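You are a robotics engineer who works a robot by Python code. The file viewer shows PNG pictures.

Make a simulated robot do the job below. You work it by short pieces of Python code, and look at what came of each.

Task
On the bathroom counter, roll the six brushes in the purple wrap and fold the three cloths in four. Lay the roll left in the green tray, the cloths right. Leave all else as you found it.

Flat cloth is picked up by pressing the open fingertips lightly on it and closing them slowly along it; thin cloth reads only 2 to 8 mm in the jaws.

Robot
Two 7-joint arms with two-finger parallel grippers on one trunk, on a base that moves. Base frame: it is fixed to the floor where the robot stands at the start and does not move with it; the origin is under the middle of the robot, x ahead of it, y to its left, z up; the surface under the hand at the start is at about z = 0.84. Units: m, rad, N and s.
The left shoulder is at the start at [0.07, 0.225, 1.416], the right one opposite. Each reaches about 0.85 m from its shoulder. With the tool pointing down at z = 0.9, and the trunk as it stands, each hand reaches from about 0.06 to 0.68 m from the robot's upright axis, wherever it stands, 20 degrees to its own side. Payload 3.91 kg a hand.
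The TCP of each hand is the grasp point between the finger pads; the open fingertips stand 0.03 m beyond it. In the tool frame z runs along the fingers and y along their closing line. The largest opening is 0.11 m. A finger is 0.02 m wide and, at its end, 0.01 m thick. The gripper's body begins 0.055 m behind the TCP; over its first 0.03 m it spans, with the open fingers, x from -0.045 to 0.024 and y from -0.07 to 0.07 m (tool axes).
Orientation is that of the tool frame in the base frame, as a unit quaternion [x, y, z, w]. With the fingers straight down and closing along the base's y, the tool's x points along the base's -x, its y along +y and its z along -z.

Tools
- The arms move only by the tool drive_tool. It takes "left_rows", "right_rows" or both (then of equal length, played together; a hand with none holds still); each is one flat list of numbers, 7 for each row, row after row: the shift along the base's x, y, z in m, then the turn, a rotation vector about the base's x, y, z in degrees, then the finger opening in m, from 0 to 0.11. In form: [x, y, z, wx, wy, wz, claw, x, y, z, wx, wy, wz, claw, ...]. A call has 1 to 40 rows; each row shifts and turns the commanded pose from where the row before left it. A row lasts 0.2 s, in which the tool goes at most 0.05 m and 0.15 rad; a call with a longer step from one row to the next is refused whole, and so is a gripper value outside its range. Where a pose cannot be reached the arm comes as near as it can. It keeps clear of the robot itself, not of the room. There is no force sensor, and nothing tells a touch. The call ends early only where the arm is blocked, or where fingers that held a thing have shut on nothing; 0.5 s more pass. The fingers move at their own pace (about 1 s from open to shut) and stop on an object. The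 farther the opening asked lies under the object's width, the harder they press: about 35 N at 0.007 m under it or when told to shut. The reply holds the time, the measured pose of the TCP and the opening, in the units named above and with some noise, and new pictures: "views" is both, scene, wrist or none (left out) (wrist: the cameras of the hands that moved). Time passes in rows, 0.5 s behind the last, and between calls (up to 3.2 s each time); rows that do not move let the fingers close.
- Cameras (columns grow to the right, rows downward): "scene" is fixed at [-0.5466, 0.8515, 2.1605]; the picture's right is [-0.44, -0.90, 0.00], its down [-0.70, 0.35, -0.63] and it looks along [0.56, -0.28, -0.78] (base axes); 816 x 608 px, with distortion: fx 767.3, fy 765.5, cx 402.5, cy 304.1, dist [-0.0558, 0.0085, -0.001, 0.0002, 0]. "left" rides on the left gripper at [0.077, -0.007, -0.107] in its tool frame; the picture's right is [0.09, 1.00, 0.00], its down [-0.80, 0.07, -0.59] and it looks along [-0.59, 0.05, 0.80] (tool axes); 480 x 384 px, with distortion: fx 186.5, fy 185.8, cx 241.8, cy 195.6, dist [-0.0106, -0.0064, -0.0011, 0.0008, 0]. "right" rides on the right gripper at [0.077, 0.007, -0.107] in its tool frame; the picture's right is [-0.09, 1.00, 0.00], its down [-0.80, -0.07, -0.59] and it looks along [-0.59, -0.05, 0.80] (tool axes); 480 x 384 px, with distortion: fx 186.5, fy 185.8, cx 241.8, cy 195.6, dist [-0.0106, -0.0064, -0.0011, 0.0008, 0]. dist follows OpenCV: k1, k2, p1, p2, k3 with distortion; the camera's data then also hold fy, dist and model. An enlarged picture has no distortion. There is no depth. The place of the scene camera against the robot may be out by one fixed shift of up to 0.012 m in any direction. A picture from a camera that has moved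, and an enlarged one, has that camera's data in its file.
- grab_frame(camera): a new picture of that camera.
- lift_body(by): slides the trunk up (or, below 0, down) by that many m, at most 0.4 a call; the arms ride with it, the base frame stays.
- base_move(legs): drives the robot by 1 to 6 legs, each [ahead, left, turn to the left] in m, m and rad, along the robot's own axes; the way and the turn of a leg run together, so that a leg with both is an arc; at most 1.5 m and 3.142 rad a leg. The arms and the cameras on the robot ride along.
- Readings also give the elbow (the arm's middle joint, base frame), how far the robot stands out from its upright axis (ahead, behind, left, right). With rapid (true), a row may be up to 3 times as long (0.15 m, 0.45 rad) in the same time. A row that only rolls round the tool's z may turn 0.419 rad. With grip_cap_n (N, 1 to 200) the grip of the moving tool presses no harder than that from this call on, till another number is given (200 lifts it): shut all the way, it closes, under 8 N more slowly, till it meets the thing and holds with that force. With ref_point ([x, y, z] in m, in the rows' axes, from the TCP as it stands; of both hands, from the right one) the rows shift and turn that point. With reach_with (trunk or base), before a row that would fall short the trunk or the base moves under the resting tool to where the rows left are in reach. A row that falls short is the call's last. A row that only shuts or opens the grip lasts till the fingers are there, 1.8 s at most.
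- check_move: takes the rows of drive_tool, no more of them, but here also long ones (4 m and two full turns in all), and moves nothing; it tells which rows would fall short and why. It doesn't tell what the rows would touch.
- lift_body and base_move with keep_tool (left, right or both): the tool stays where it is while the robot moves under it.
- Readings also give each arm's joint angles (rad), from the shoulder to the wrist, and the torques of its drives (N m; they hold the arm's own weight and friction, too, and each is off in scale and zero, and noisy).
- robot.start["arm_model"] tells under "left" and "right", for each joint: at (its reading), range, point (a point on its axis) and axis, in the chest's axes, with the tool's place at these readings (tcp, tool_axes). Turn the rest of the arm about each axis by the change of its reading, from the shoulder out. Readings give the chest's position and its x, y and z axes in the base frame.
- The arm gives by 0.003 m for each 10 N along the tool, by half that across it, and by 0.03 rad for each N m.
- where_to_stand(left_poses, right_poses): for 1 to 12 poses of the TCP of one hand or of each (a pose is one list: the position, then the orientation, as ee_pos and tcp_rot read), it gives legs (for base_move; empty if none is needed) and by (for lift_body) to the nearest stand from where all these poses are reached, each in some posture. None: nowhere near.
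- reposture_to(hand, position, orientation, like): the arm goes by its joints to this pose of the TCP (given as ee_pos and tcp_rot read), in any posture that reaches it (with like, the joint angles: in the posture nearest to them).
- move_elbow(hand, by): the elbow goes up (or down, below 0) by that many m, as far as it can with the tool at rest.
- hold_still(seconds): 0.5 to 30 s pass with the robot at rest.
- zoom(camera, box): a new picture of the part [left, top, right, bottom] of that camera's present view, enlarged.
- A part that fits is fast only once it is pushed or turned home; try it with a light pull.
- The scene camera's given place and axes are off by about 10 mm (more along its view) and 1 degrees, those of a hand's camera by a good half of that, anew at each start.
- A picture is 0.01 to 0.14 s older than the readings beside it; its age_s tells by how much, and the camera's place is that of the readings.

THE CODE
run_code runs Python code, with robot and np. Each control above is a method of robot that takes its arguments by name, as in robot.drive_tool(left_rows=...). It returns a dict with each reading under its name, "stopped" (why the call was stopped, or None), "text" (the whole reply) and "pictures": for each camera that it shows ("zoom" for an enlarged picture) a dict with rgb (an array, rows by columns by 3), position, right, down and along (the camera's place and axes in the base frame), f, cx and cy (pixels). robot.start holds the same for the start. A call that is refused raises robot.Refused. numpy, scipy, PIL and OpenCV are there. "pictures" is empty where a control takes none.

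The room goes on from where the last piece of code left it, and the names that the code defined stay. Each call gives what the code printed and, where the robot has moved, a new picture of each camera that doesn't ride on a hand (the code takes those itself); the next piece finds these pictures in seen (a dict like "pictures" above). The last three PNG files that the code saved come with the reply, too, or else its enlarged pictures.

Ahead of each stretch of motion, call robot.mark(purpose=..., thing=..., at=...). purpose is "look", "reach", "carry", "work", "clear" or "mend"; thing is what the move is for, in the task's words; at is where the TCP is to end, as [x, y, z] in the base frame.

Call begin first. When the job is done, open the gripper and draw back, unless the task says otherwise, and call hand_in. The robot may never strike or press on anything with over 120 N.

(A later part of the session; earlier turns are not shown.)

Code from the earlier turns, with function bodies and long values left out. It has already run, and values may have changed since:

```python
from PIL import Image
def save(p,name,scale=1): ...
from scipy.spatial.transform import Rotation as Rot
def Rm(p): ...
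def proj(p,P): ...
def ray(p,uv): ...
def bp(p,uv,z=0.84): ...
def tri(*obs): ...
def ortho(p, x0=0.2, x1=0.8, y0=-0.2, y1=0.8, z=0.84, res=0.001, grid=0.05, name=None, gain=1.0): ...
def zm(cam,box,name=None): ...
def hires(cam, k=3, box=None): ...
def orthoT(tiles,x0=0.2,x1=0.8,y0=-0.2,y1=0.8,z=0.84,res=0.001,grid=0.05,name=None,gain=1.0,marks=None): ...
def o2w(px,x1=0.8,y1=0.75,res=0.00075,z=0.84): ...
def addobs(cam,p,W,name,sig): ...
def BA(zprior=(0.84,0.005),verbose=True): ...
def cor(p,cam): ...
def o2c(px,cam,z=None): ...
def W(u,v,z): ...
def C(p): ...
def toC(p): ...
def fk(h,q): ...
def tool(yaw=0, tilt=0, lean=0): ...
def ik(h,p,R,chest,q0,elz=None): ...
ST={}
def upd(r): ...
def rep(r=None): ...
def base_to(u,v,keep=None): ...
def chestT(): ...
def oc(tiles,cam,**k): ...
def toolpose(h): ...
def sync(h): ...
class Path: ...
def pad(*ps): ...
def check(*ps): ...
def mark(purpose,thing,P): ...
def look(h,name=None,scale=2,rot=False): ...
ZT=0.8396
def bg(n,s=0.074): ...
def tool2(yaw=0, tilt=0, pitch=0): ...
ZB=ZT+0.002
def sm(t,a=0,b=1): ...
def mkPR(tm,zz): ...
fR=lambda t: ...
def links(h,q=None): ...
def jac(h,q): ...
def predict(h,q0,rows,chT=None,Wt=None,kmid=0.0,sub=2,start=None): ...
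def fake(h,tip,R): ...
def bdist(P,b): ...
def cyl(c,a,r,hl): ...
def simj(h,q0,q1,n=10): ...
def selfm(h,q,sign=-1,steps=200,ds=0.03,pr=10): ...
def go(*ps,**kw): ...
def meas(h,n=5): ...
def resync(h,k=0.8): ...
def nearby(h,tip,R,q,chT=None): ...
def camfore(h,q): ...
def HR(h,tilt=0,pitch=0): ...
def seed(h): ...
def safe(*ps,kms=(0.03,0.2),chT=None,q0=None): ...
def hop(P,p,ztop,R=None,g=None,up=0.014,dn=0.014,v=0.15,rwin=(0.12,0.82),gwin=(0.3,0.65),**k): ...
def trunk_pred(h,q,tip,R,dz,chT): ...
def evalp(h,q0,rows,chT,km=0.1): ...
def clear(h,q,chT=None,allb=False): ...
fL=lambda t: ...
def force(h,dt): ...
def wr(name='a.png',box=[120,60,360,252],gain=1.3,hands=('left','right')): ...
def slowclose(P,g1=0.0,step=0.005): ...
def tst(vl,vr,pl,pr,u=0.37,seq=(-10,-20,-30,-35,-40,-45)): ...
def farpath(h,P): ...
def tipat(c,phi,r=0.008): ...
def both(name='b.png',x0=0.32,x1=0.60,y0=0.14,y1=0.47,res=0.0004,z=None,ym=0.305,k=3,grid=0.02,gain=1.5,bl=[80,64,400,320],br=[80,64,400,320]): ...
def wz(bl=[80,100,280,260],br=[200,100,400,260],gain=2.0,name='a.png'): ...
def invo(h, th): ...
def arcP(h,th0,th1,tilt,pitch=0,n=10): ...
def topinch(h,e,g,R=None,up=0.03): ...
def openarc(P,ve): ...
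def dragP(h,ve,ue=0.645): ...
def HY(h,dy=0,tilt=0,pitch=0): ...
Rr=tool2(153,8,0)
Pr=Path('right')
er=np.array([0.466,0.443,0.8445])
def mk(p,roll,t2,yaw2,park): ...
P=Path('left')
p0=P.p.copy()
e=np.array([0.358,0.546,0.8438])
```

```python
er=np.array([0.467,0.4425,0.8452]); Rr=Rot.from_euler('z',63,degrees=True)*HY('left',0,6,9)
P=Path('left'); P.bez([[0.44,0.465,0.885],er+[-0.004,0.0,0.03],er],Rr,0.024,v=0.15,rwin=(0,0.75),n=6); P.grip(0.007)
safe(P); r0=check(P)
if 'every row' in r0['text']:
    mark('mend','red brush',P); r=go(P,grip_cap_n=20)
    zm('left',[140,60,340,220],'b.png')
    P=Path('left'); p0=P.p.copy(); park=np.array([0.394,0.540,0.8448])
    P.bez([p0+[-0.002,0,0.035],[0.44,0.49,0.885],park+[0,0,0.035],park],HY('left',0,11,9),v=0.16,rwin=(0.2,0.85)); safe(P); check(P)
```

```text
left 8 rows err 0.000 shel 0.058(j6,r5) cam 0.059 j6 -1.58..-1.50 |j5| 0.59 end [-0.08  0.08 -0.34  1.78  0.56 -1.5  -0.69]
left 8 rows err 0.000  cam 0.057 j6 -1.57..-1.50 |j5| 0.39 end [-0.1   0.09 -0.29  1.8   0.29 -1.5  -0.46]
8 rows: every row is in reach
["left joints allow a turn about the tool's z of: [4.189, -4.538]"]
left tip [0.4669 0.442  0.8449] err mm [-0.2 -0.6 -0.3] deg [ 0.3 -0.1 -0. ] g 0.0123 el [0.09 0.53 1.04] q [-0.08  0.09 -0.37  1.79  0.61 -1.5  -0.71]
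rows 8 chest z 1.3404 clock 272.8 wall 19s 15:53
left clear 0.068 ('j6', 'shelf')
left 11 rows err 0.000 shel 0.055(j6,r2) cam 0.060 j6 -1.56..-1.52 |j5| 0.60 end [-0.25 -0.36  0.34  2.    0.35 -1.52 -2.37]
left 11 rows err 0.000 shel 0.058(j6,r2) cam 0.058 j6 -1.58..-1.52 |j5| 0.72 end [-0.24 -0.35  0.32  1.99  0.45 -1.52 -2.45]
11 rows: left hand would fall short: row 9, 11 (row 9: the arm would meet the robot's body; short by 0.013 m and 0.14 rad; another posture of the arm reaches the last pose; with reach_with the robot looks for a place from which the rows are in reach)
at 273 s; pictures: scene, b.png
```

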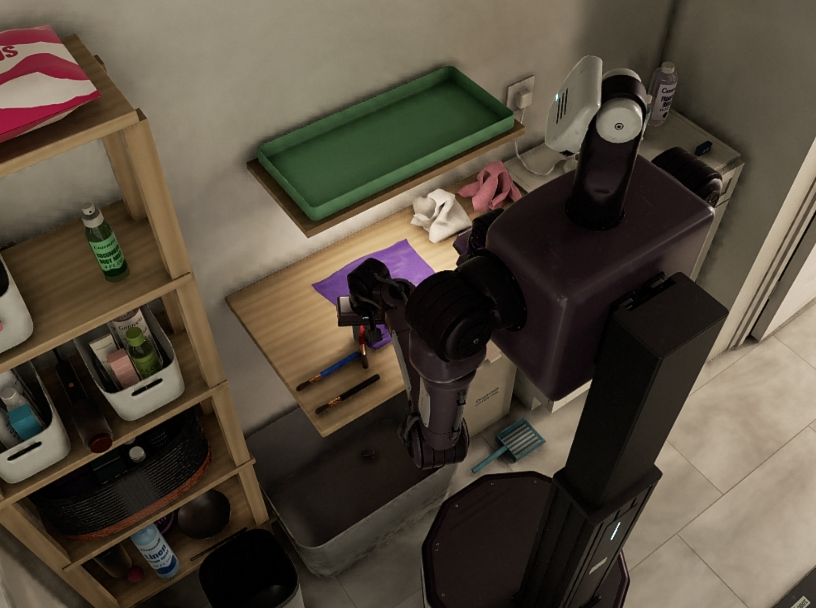

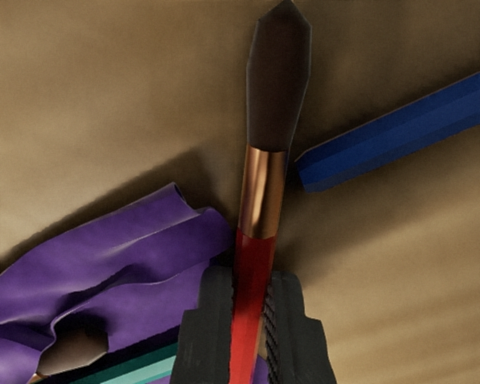

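```python
for yaw2,park in ((22,[0.492,0.532,0.8450]),):
    P=Path('left'); p0=P.p.copy(); park=np.array(park)
    P.bez([p0+[0,0,0.03],[0.48,0.49,0.875],park+[0,0,0.025],park],Rot.from_euler('z',yaw2,degrees=True)*HY('left',0,8,9),v=0.16,rwin=(0.2,0.85)); P.grip(0.026)
    P.bez([park+[-0.002,0,0.03],[0.46,0.48,0.885],[0.435,0.438,0.882]],HY('left',0,12),0.026,v=0.16,rwin=(0.2,1))
    safe(P); r0=check(P)
if 'every row' in r0['text']:
    mark('mend','red brush',P); r=go(P)
    oc(hires('left',4,[120,96,360,288]),'left',name='a.png',x0=0.39,x1=0.51,y0=0.35,y1=0.48,res=0.00015,z=0.85,grid=0.01,gain=1.9)
    zm('scene',[345,305,405,353],'c.png'); zm('left',[180,100,300,196],'b.png')
```

```text
left 15 rows err 0.000 shel 0.036(j6,r6) cam 0.060 j6 -1.58..-1.51 |j5| 0.60 end [-0.22  0.1  -0.23  2.01 -0.02 -1.57 -1.29]
left 15 rows err 0.000 shel 0.040(j6,r5) cam 0.059 j6 -1.58..-1.51 |j5| 0.54 end [-0.21  0.06 -0.15  2.   -0.33 -1.57 -1.07]
15 rows: every row is in reach
["left joints allow a turn about the tool's z of: [2.618, -5.236]"]
left tip [0.4344 0.4375 0.8814] err mm [-0.7 -0.6 -0.6] deg [ 0.2 -0.3  0.2] g 0.0264 el [0.04 0.54 1.05] q [-0.22  0.14 -0.27  2.02  0.05 -1.57 -1.31]
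rows 15 chest z 1.3404 clock 276.4 wall 13s 15:54
left clear 0.074 ('j6', 'shelf')
at 276 s; pictures: scene, a.png, c.png, b.png
```

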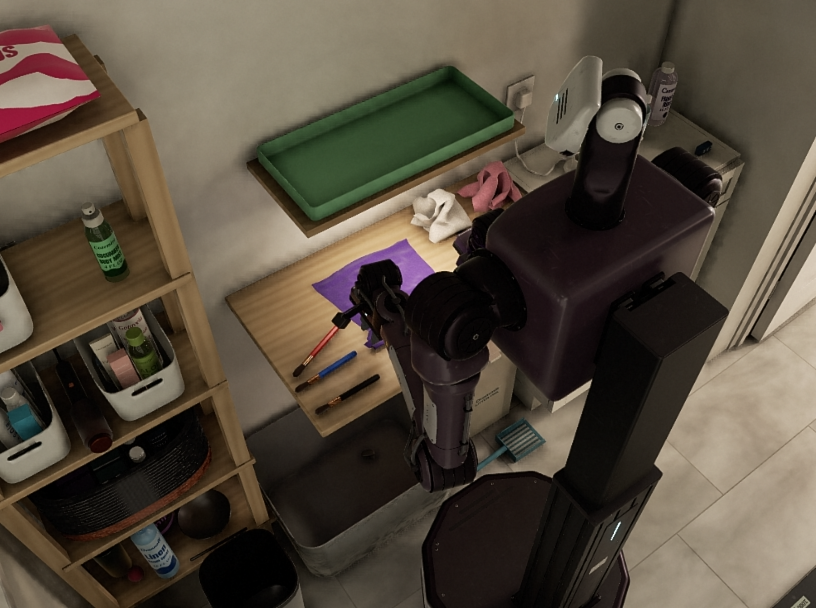

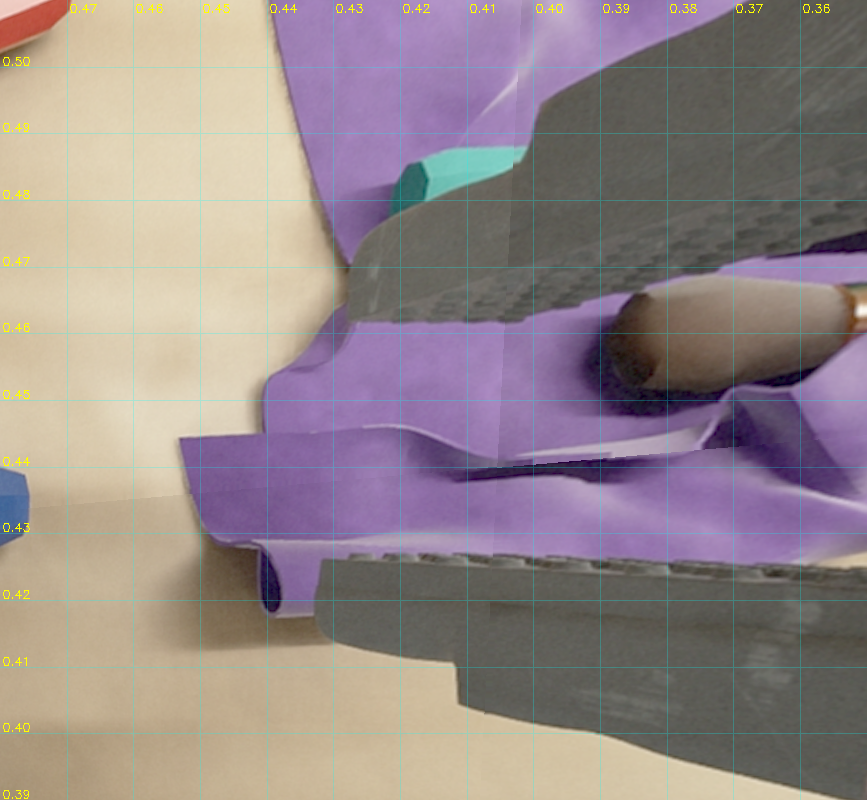

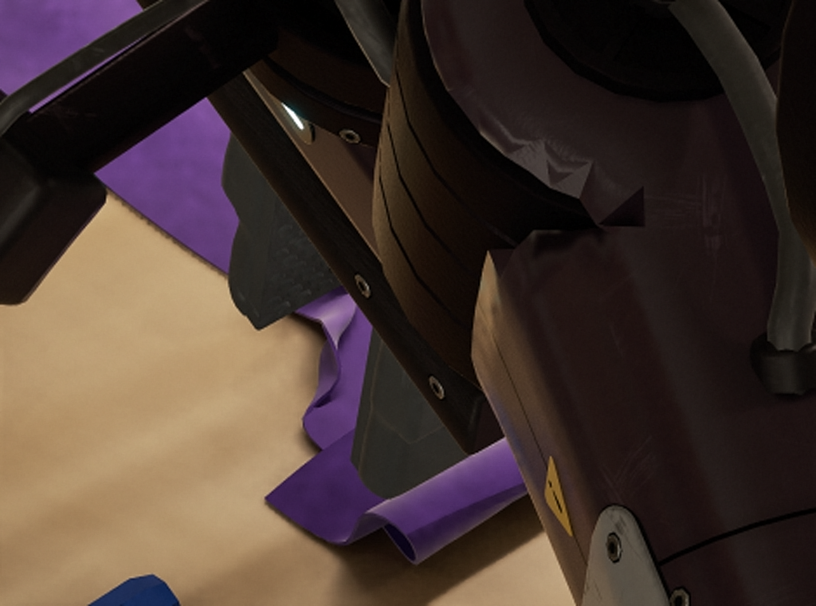

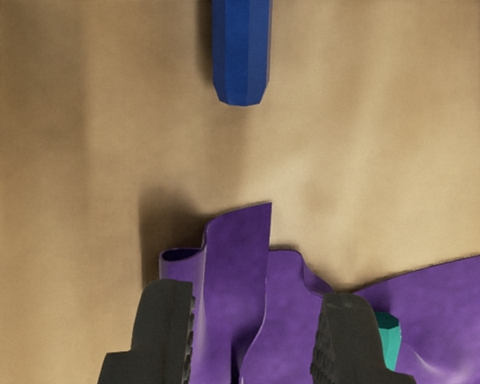

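```python
P=Path('left'); e=np.array([0.438,0.4505,0.8432])
P.bez([e+[-0.002,-0.002,0.025],e],HY('left',0,6),0.028,n=4,v=0.1); P.grip(0.0)
safe(P,kms=(0.05,)); mark('mend','purple wrap',P); r=go(P,grip_cap_n=20)
P=Path('left'); p0=P.p.copy(); P.bez([p0+[0,0,0.03],[0.40,0.452,0.89],[0.368,0.455,0.872]],HY('left',0,10),v=0.1,n=7)
safe(P,kms=(0.05,)); r=go(P)
wr(box=[60,0,420,288],gain=1.7)
both('b.png',x0=0.33,x1=0.55,y0=0.17,y1=0.49,ym=0.37,res=0.0003,z=ZB+0.004,bl=[160,64,400,320],br=[80,64,400,320],gain=1.9)
```

```text
left 5 rows err 0.000  cam 0.076 j6 -1.58..-1.58 |j5| 0.03 end [-0.16  0.04 -0.16  1.85 -0.02 -1.58 -1.37]
["left joints allow a turn about the tool's z of: [2.618, -5.411]"]
left tip [0.4378 0.4501 0.8431] err mm [-0.3 -0.4 -0.1] deg [-0.  -0.1  0.1] g 0.0015 el [0.06 0.52 1.04] q [-0.17  0.05 -0.18  1.86  0.01 -1.58 -1.39]
rows 5 chest z 1.3404 clock 279.2 wall 20s 15:55
left clear 0.075 ('j6', 'shelf')
left 7 rows err 0.000  cam 0.075 j6 -1.62..-1.53 |j5| 0.02 end [-0.44  0.14 -0.19  2.15 -0.02 -1.53 -1.31]
["left joints allow a turn about the tool's z of: [2.618, -5.236]"]
left tip [0.3678 0.4542 0.8714] err mm [-0.1 -0.8 -0.5] deg [-0.1  0.1  0.2] g 0.0018 el [-0.02  0.55  1.06] q [-0.44  0.17 -0.25  2.16  0.13 -1.53 -1.39]
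rows 7 chest z 1.34 clock 281.0 wall 14s 15:55
left clear 0.110 ('body', 'counter')
at 281 s; pictures: scene, a.png, b.png
```

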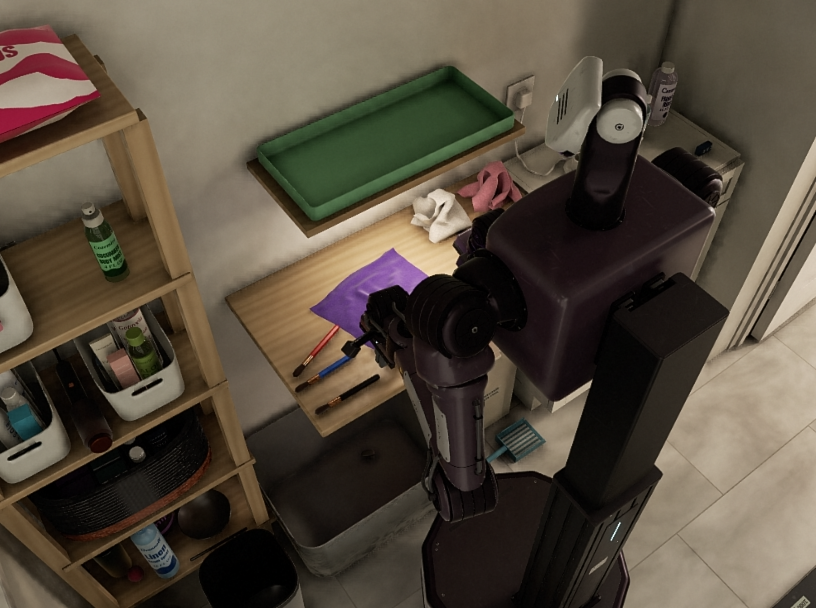

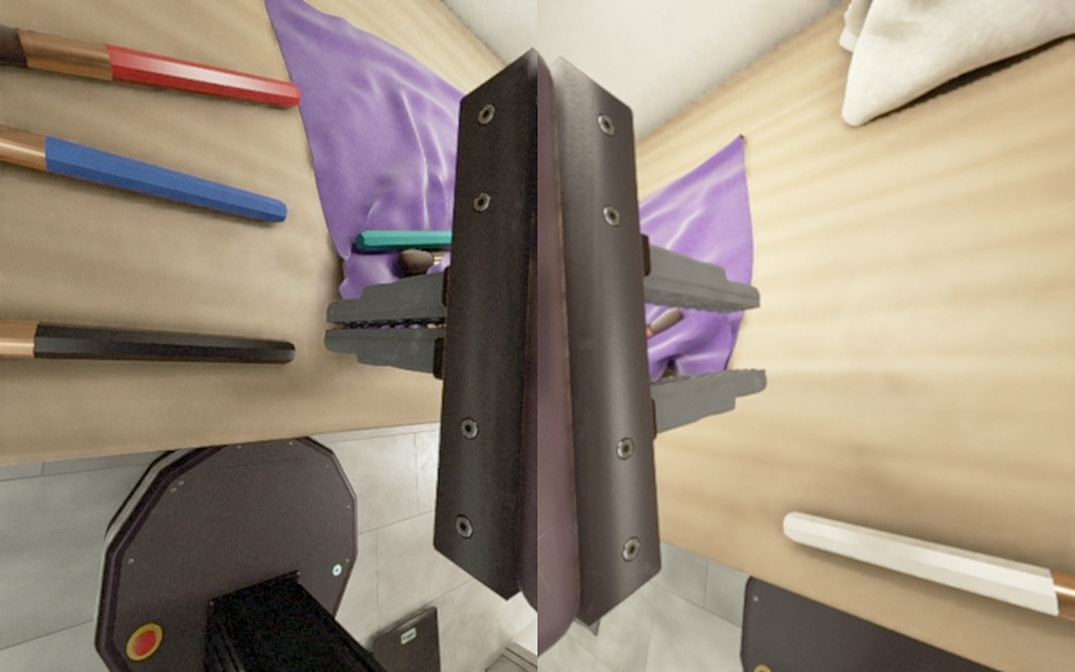

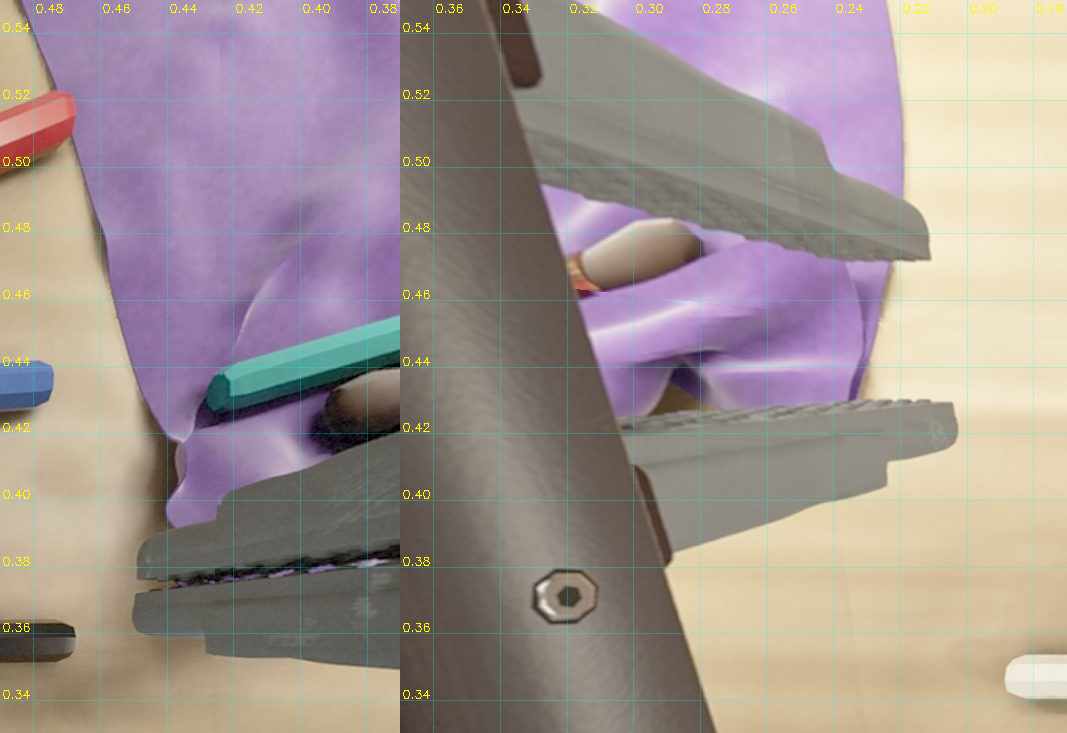

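```python
a=np.rot90(zm('left',[200,120,300,200])['rgb'],1); b=np.rot90(zm('right',[190,140,290,220])['rgb'],-1)
im=np.hstack([a,b]); im=(255*(im/255.)**(1/1.8)).astype(np.uint8); Image.fromarray(im).resize((1536,960),Image.LANCZOS).save('a.png')
zm('scene',[300,235,440,375],'c.png')
```

```text
at 281 s; pictures: a.png, c.png
```

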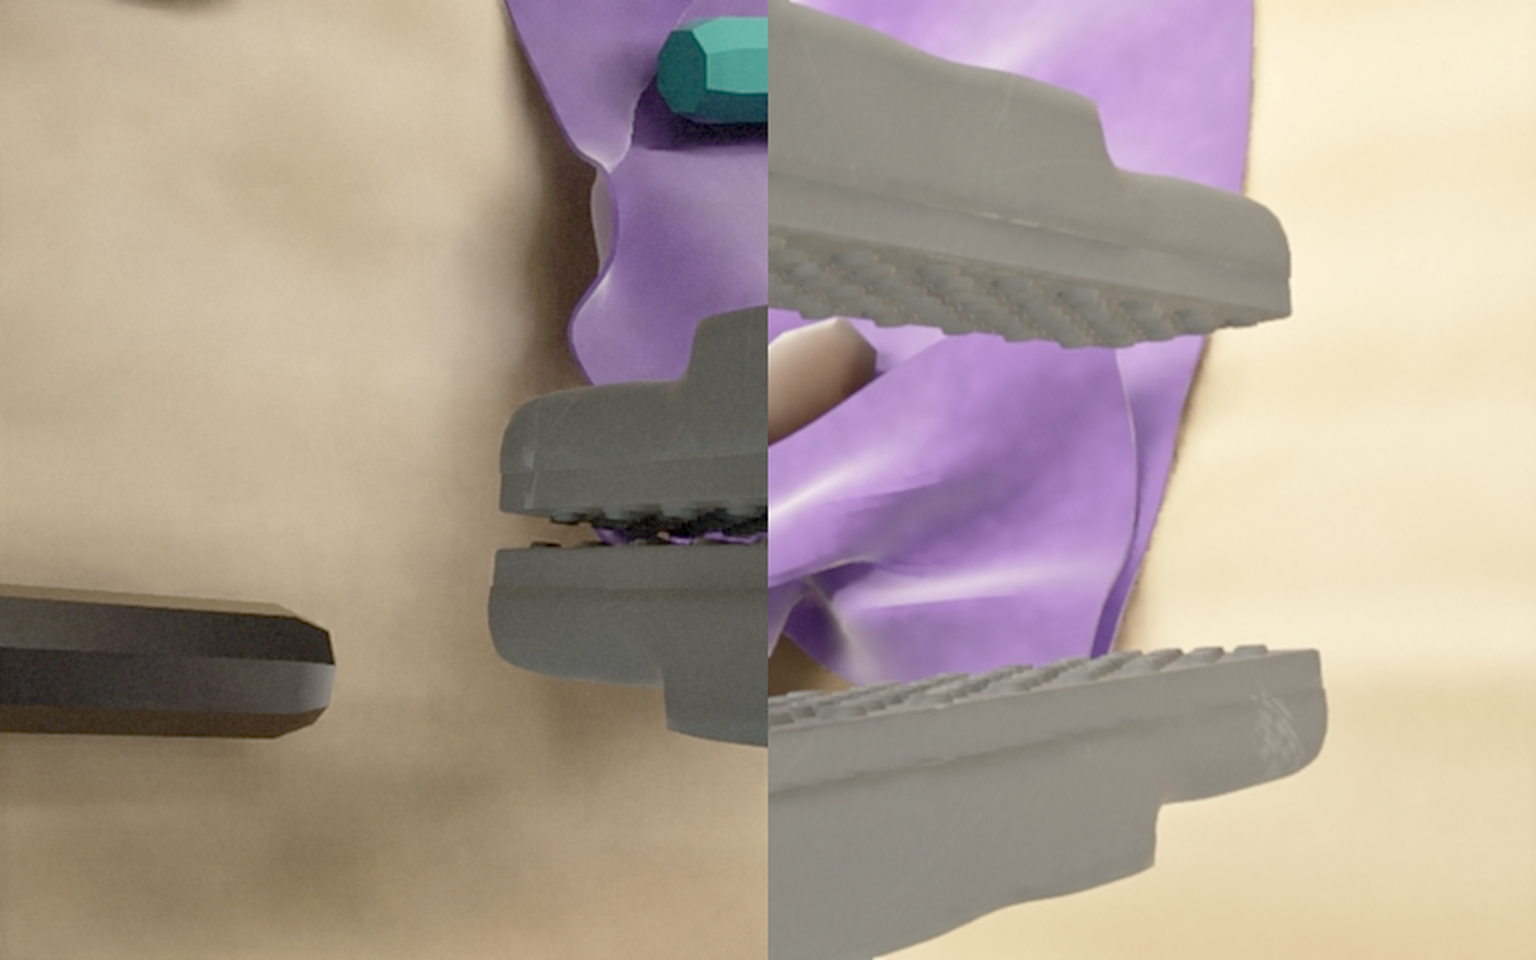

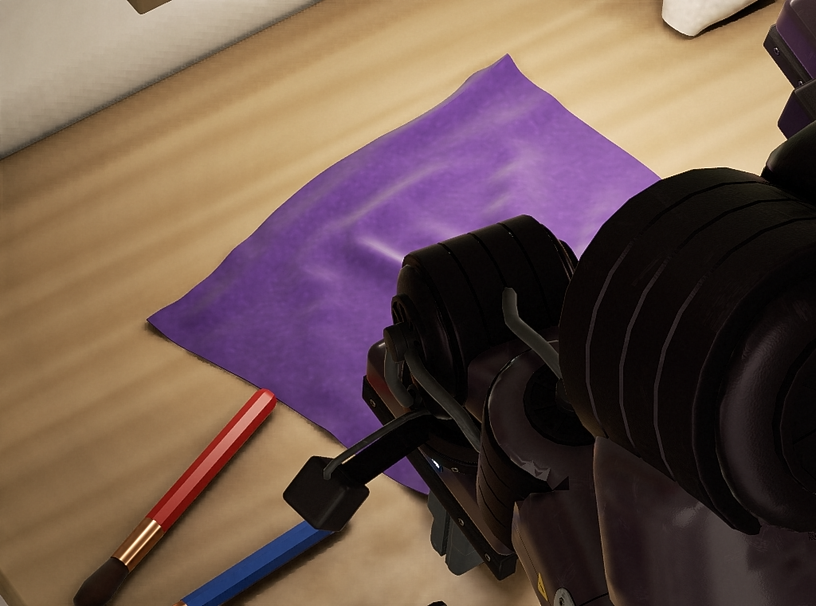

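```python
Pr=Path('right'); Pr.line([0.44,0.275,0.895],HY('right',0,12),0.085,n=5,v=0.15)
safe(Pr,kms=(0.05,)); mark('mend','purple wrap',Pr); r=go(Pr,grip_cap_n=200)
oc(hires('right',4,[120,0,360,288]),'right',name='b.png',x0=0.35,x1=0.53,y0=0.19,y1=0.47,res=0.00022,z=ZB+0.008,grid=0.01,gain=1.8)
a=np.rot90(zm('right',[160,90,340,234])['rgb'],-1); Image.fromarray((255*(a/255.)**(1/1.6)).astype(np.uint8)).resize((960,1200),Image.LANCZOS).save('a.png')
```

```text
right 5 rows err 0.000  cam 0.073 j6 -1.68..-1.56 |j5| 0.85 end [ 0.2   0.13 -0.93  1.76  0.72 -1.68 -1.36]
["right joints allow a turn about the tool's z of: [0.698, -2.967]"]
right tip [0.4406 0.2752 0.8949] err mm [ 0.6  0.1 -0.1] deg [ 0.1 -0.1  0. ] g 0.0851 el [0.17 0.03 1.05] q [ 0.23  0.14 -0.98  1.75  0.9  -1.69 -1.48]
rows 5 chest z 1.3407 clock 282.5 wall 8s 15:56
right clear 0.069 ('j6', 'shelf')
at 283 s; pictures: scene, b.png, a.png
```

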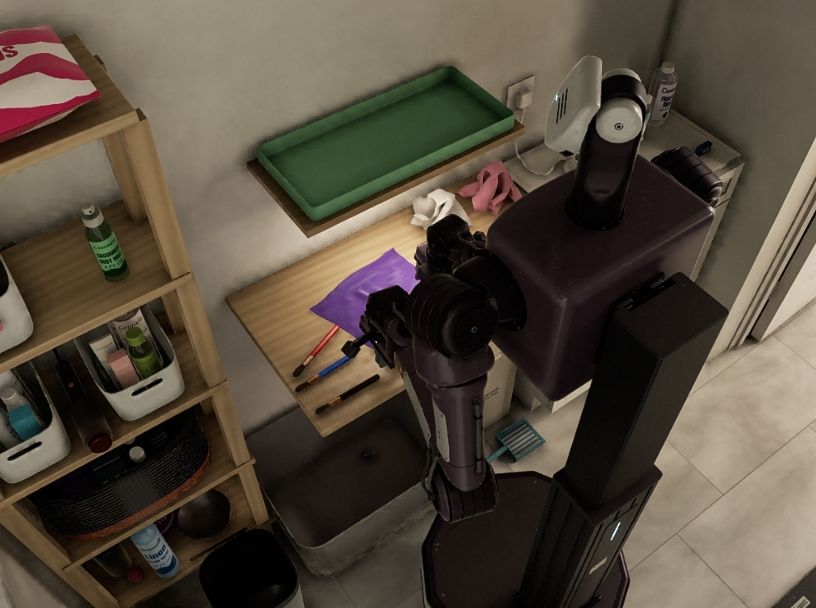

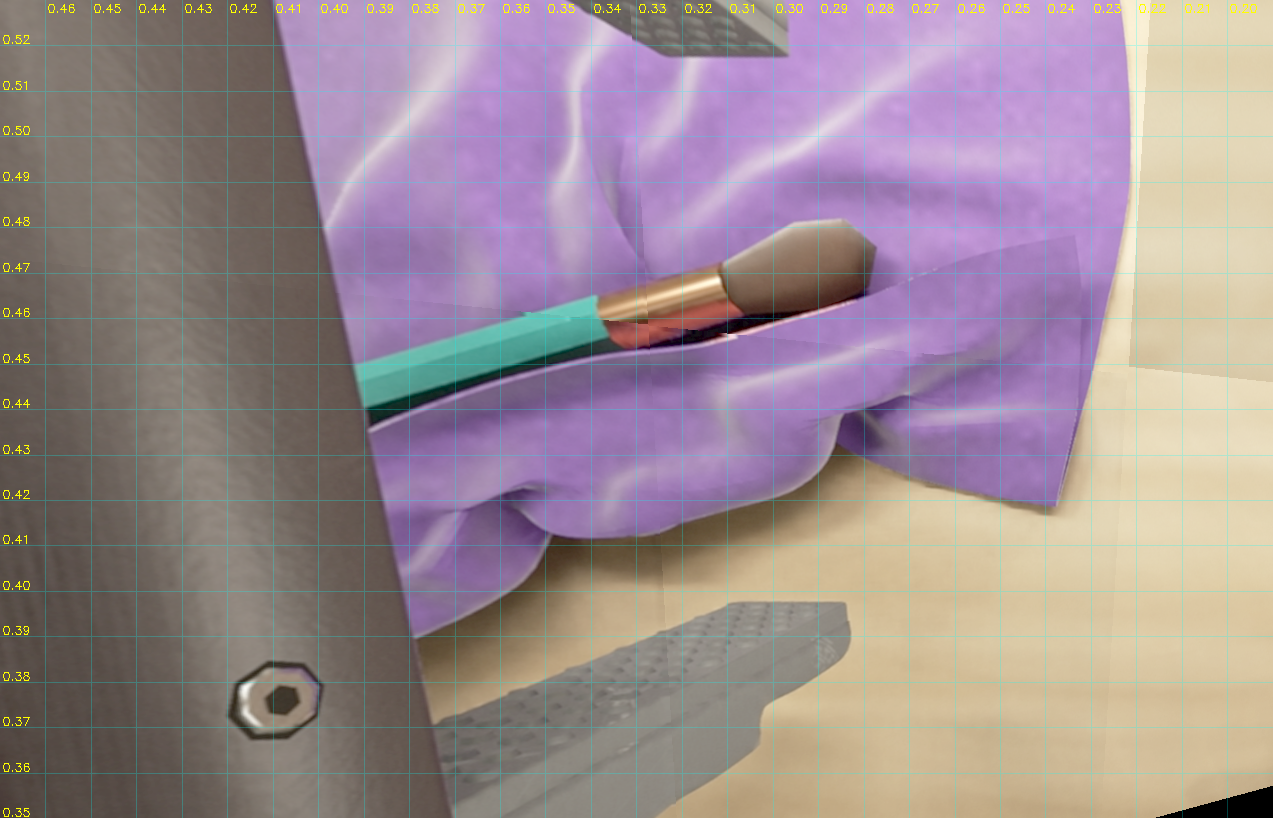

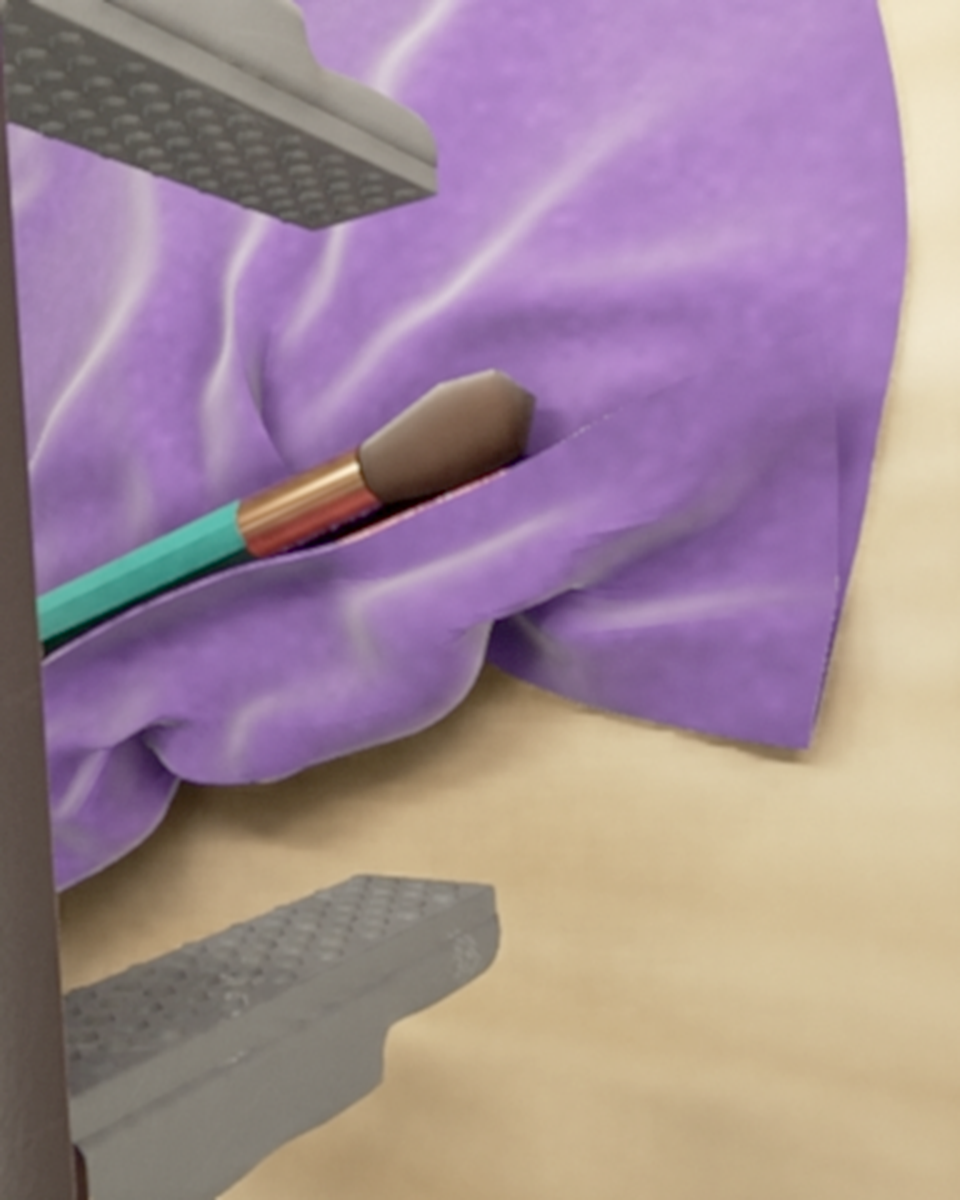

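```python
Pr=Path('right'); e=np.array([0.470,0.2335,0.8452])
Pr.bez([[0.46,0.245,0.885],e+[-0.003,0,0.022],e],HY('right',0,3),0.030,n=7,v=0.1,gwin=(0,0.5),rwin=(0.3,1)); Pr.grip(0.0)
safe(Pr,kms=(0.03,0.2)); mark('mend','purple wrap',Pr); r=go(Pr,grip_cap_n=20)
a=np.rot90(zm('right',[180,100,300,196])['rgb'],-1); Image.fromarray((255*(a/255.)**(1/1.4)).astype(np.uint8)).resize((768,960),Image.LANCZOS).save('a.png')
```

```text
right 8 rows err 0.000 shel 0.047(j6,r5) cam 0.077 j6 -1.68..-1.63 |j5| 0.87 end [ 0.16 -0.02 -0.62  1.53  0.65 -1.64 -1.61]
right 8 rows err 0.000 shel 0.041(j6,r5) cam 0.070 j6 -1.67..-1.62 |j5| 0.77 end [ 0.11 -0.02 -0.51  1.57  0.14 -1.64 -1.21]
["right joints allow a turn about the tool's z of: [1.396, -2.967]"]
right tip [0.4705 0.2341 0.8448] err mm [ 0.5  0.6 -0.4] deg [ 0.  -0.   0.2] g 0.0018 el [0.15 0.07 1.05] q [ 0.16 -0.02 -0.64  1.53  0.75 -1.65 -1.7 ]
rows 8 chest z 1.3407 clock 286.7 wall 23s 15:57
right clear 0.050 ('j6', 'shelf')
at 287 s; pictures: scene, a.png
```

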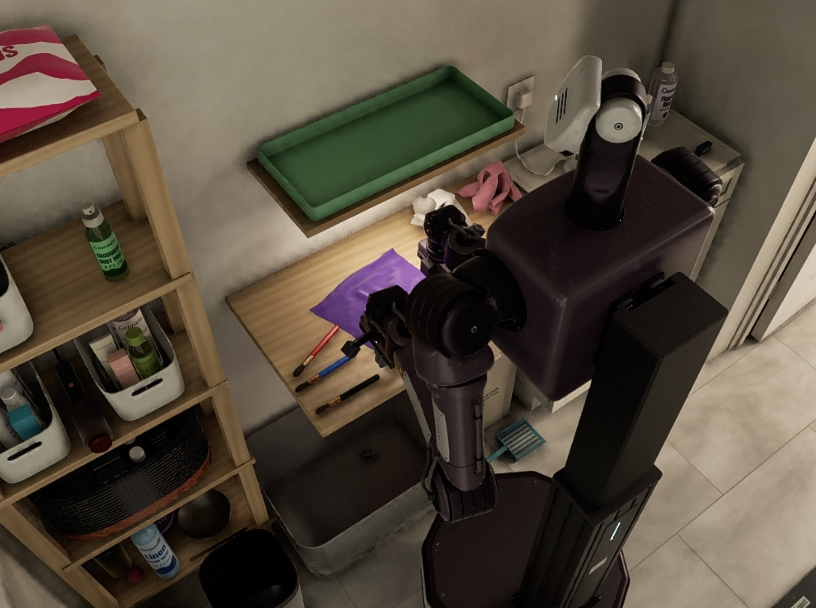

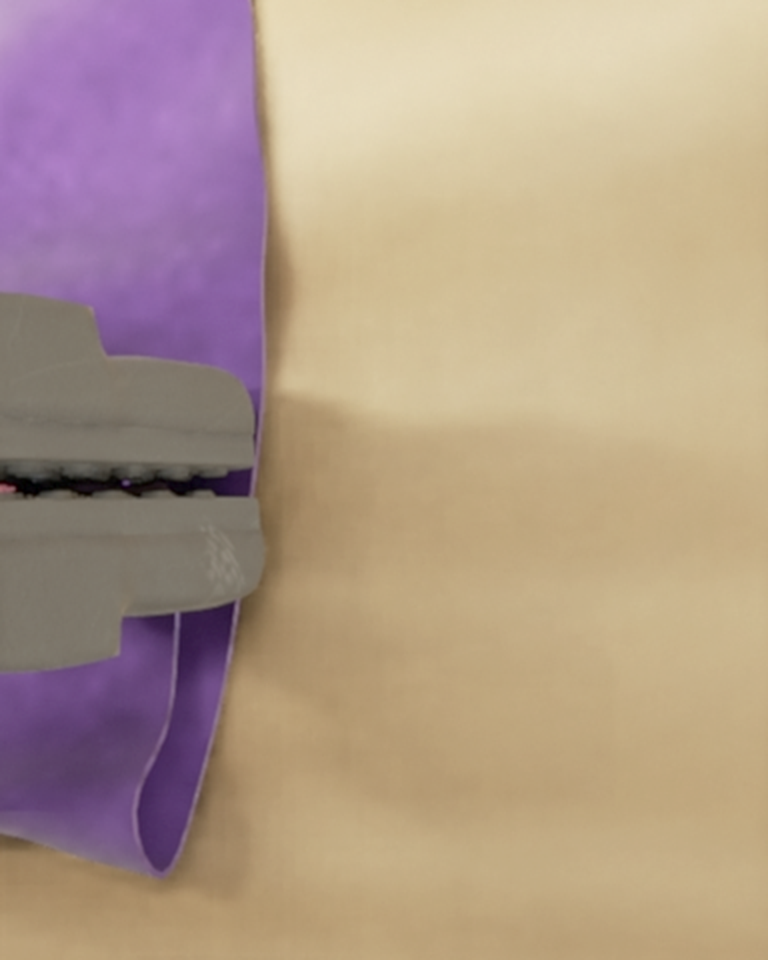

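```python
Pr=Path('right'); p0=Pr.p.copy(); Pr.bez([p0+[-0.003,-0.003,0.022],[0.43,0.208,0.89],[0.385,0.197,0.895]],HY('right',0,12),v=0.08,n=9)
P=Path('left'); P.line([0.385,0.458,0.895],HY('left',0,12),n=len(Pr.rows))
safe(P,Pr,kms=(0.05,)); mark('mend','purple wrap',Pr); r=go(P,Pr)
wr(box=[100,60,380,284],gain=1.6)
both('b.png',x0=0.33,x1=0.66,y0=0.15,y1=0.52,ym=0.33,res=0.0004,z=ZB+0.004,bl=[80,64,480,320],br=[0,64,400,320],gain=1.9)
```

```text
left 9 rows err 0.000  cam 0.077 j6 -1.56..-1.53 |j5| 0.11 end [-0.4   0.14 -0.2   2.19  0.05 -1.56 -1.37]
right 9 rows err 0.000 shel 0.046(j6,r2) cam 0.074 j6 -1.69..-1.65 |j5| 0.74 end [-0.05  0.35 -0.82  2.06  0.66 -1.65 -1.36]
["left joints allow a turn about the tool's z of: [2.443, -5.061]", "right joints allow a turn about the tool's z of: [0.873, -2.793]"]
left tip [0.3853 0.4575 0.8943] err mm [ 0.2 -0.4 -0.7] deg [-0.2 -0.1  0.2] g 0.0018 el [-0.01  0.55  1.06] q [-0.4   0.16 -0.23  2.19  0.12 -1.56 -1.4 ]
right tip [0.3851 0.197  0.8948] err mm [ 0.1  0.  -0.1] deg [-0.1  0.1  0.1] g 0.0018 el [ 0.11 -0.04  1.06] q [ 0.03  0.39 -0.92  2.05  0.92 -1.67 -1.52]
rows 9 chest z 1.3405 clock 289.0 wall 21s 15:58
left clear 0.119 ('j6', 'shelf')
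right clear 0.124 ('j6', 'shelf')
at 289 s; pictures: scene, a.png, b.png
```

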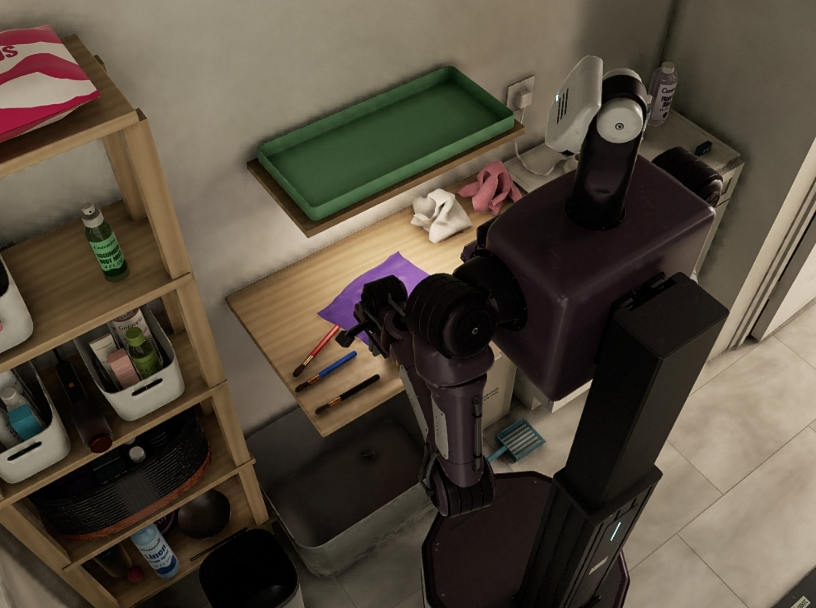

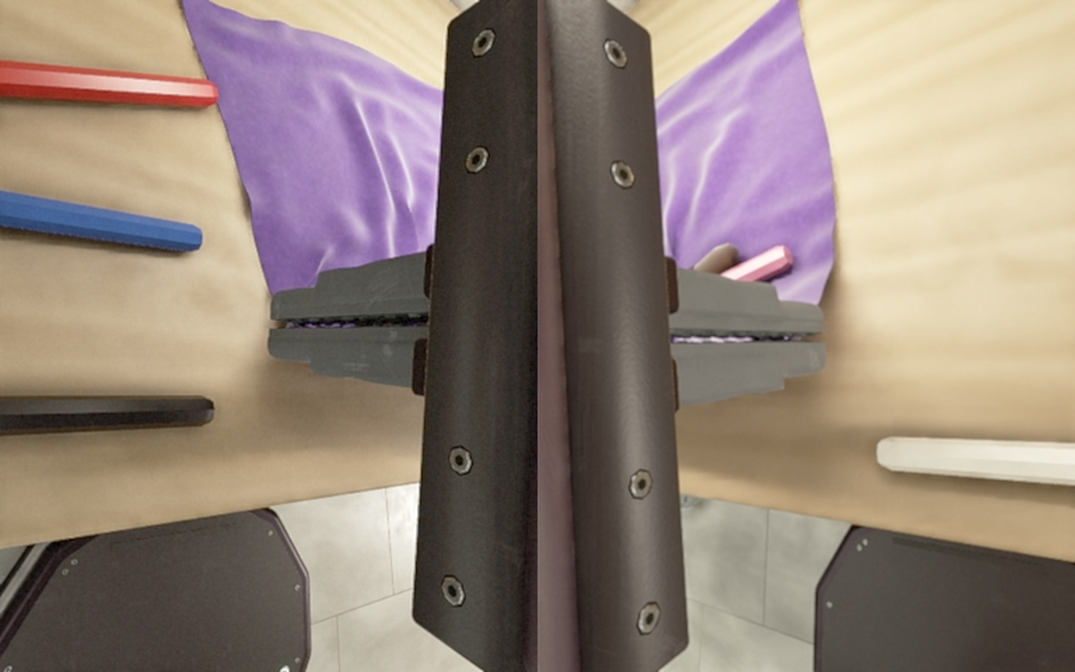

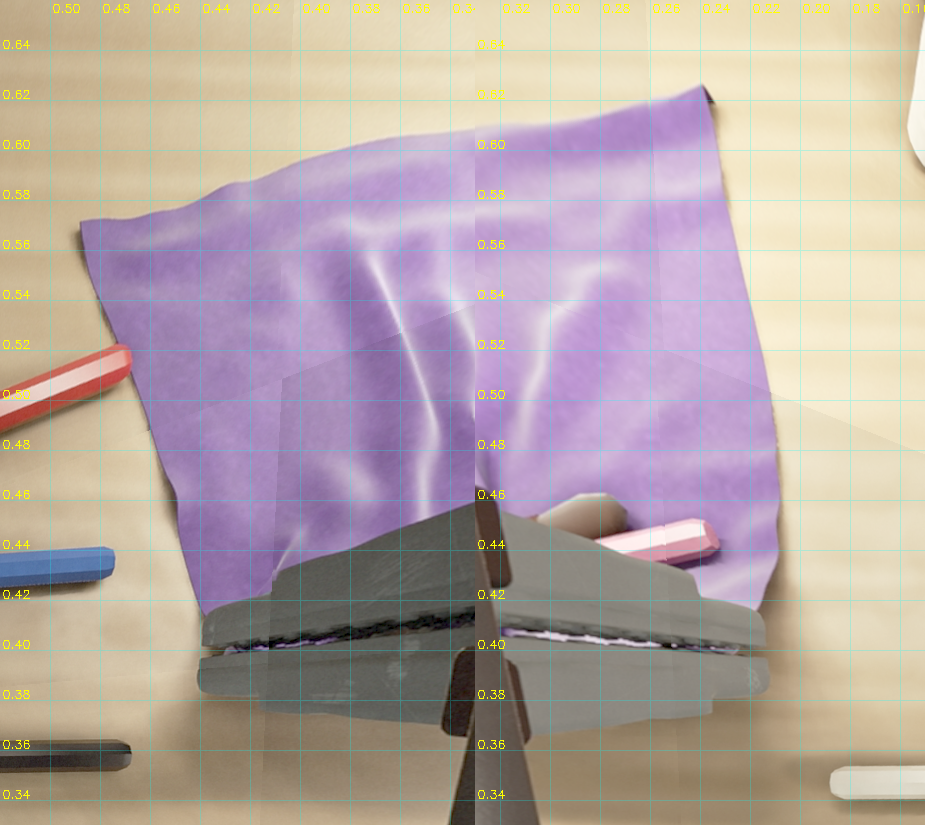

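```python
Ps=[Path('left').line([0.362,0.460,0.858],HY('left',0,8),n=6,v=0.08),Path('right').line([0.355,0.195,0.858],HY('right',0,8),n=6,v=0.08)]
safe(*Ps,kms=(0.05,)); check(*Ps); mark('mend','purple wrap',Ps[0]); r=go(*Ps)
a=np.rot90(zm('left',[220,110,380,238])['rgb'],1); b=np.rot90(zm('right',[100,110,260,238])['rgb'],-1)
im=np.hstack([a,b]); im=(255*(im/255.)**(1/1.6)).astype(np.uint8); Image.fromarray(im).resize((1536,960),Image.LANCZOS).save('a.png')
both('b.png',x0=0.33,x1=0.66,y0=0.15,y1=0.52,ym=0.33,res=0.0004,z=ZB+0.004,bl=[80,64,480,320],br=[0,64,400,320],gain=1.9)
```

```text
left 6 rows err 0.000  cam 0.078 j6 -1.56..-1.52 |j5| 0.11 end [-0.44  0.12 -0.19  2.12  0.06 -1.52 -1.4 ]
right 6 rows err 0.000  cam 0.078 j6 -1.66..-1.60 |j5| 0.89 end [-0.12  0.32 -0.82  2.    0.77 -1.6  -1.48]
6 rows: every row is in reach
["left joints allow a turn about the tool's z of: [2.618, -5.236]", "right joints allow a turn about the tool's z of: [1.047, -2.967]"]
left tip [0.3614 0.4594 0.8575] err mm [-0.7 -0.6 -0.5] deg [-0.  -0.2  0.2] g 0.0018 el [-0.02  0.55  1.06] q [-0.45  0.14 -0.22  2.13  0.11 -1.52 -1.41]
right tip [0.3555 0.1959 0.8579] err mm [ 0.4  0.9 -0.1] deg [-0.  -0.2  0.1] g 0.0018 el [ 0.07 -0.03  1.05] q [-0.1   0.33 -0.86  2.    0.92 -1.6  -1.59]
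rows 6 chest z 1.3405 clock 290.5 wall 16s 15:59
left clear 0.100 ('body', 'counter')
right clear 0.102 ('body', 'counter')
at 291 s; pictures: scene, a.png, b.png
```

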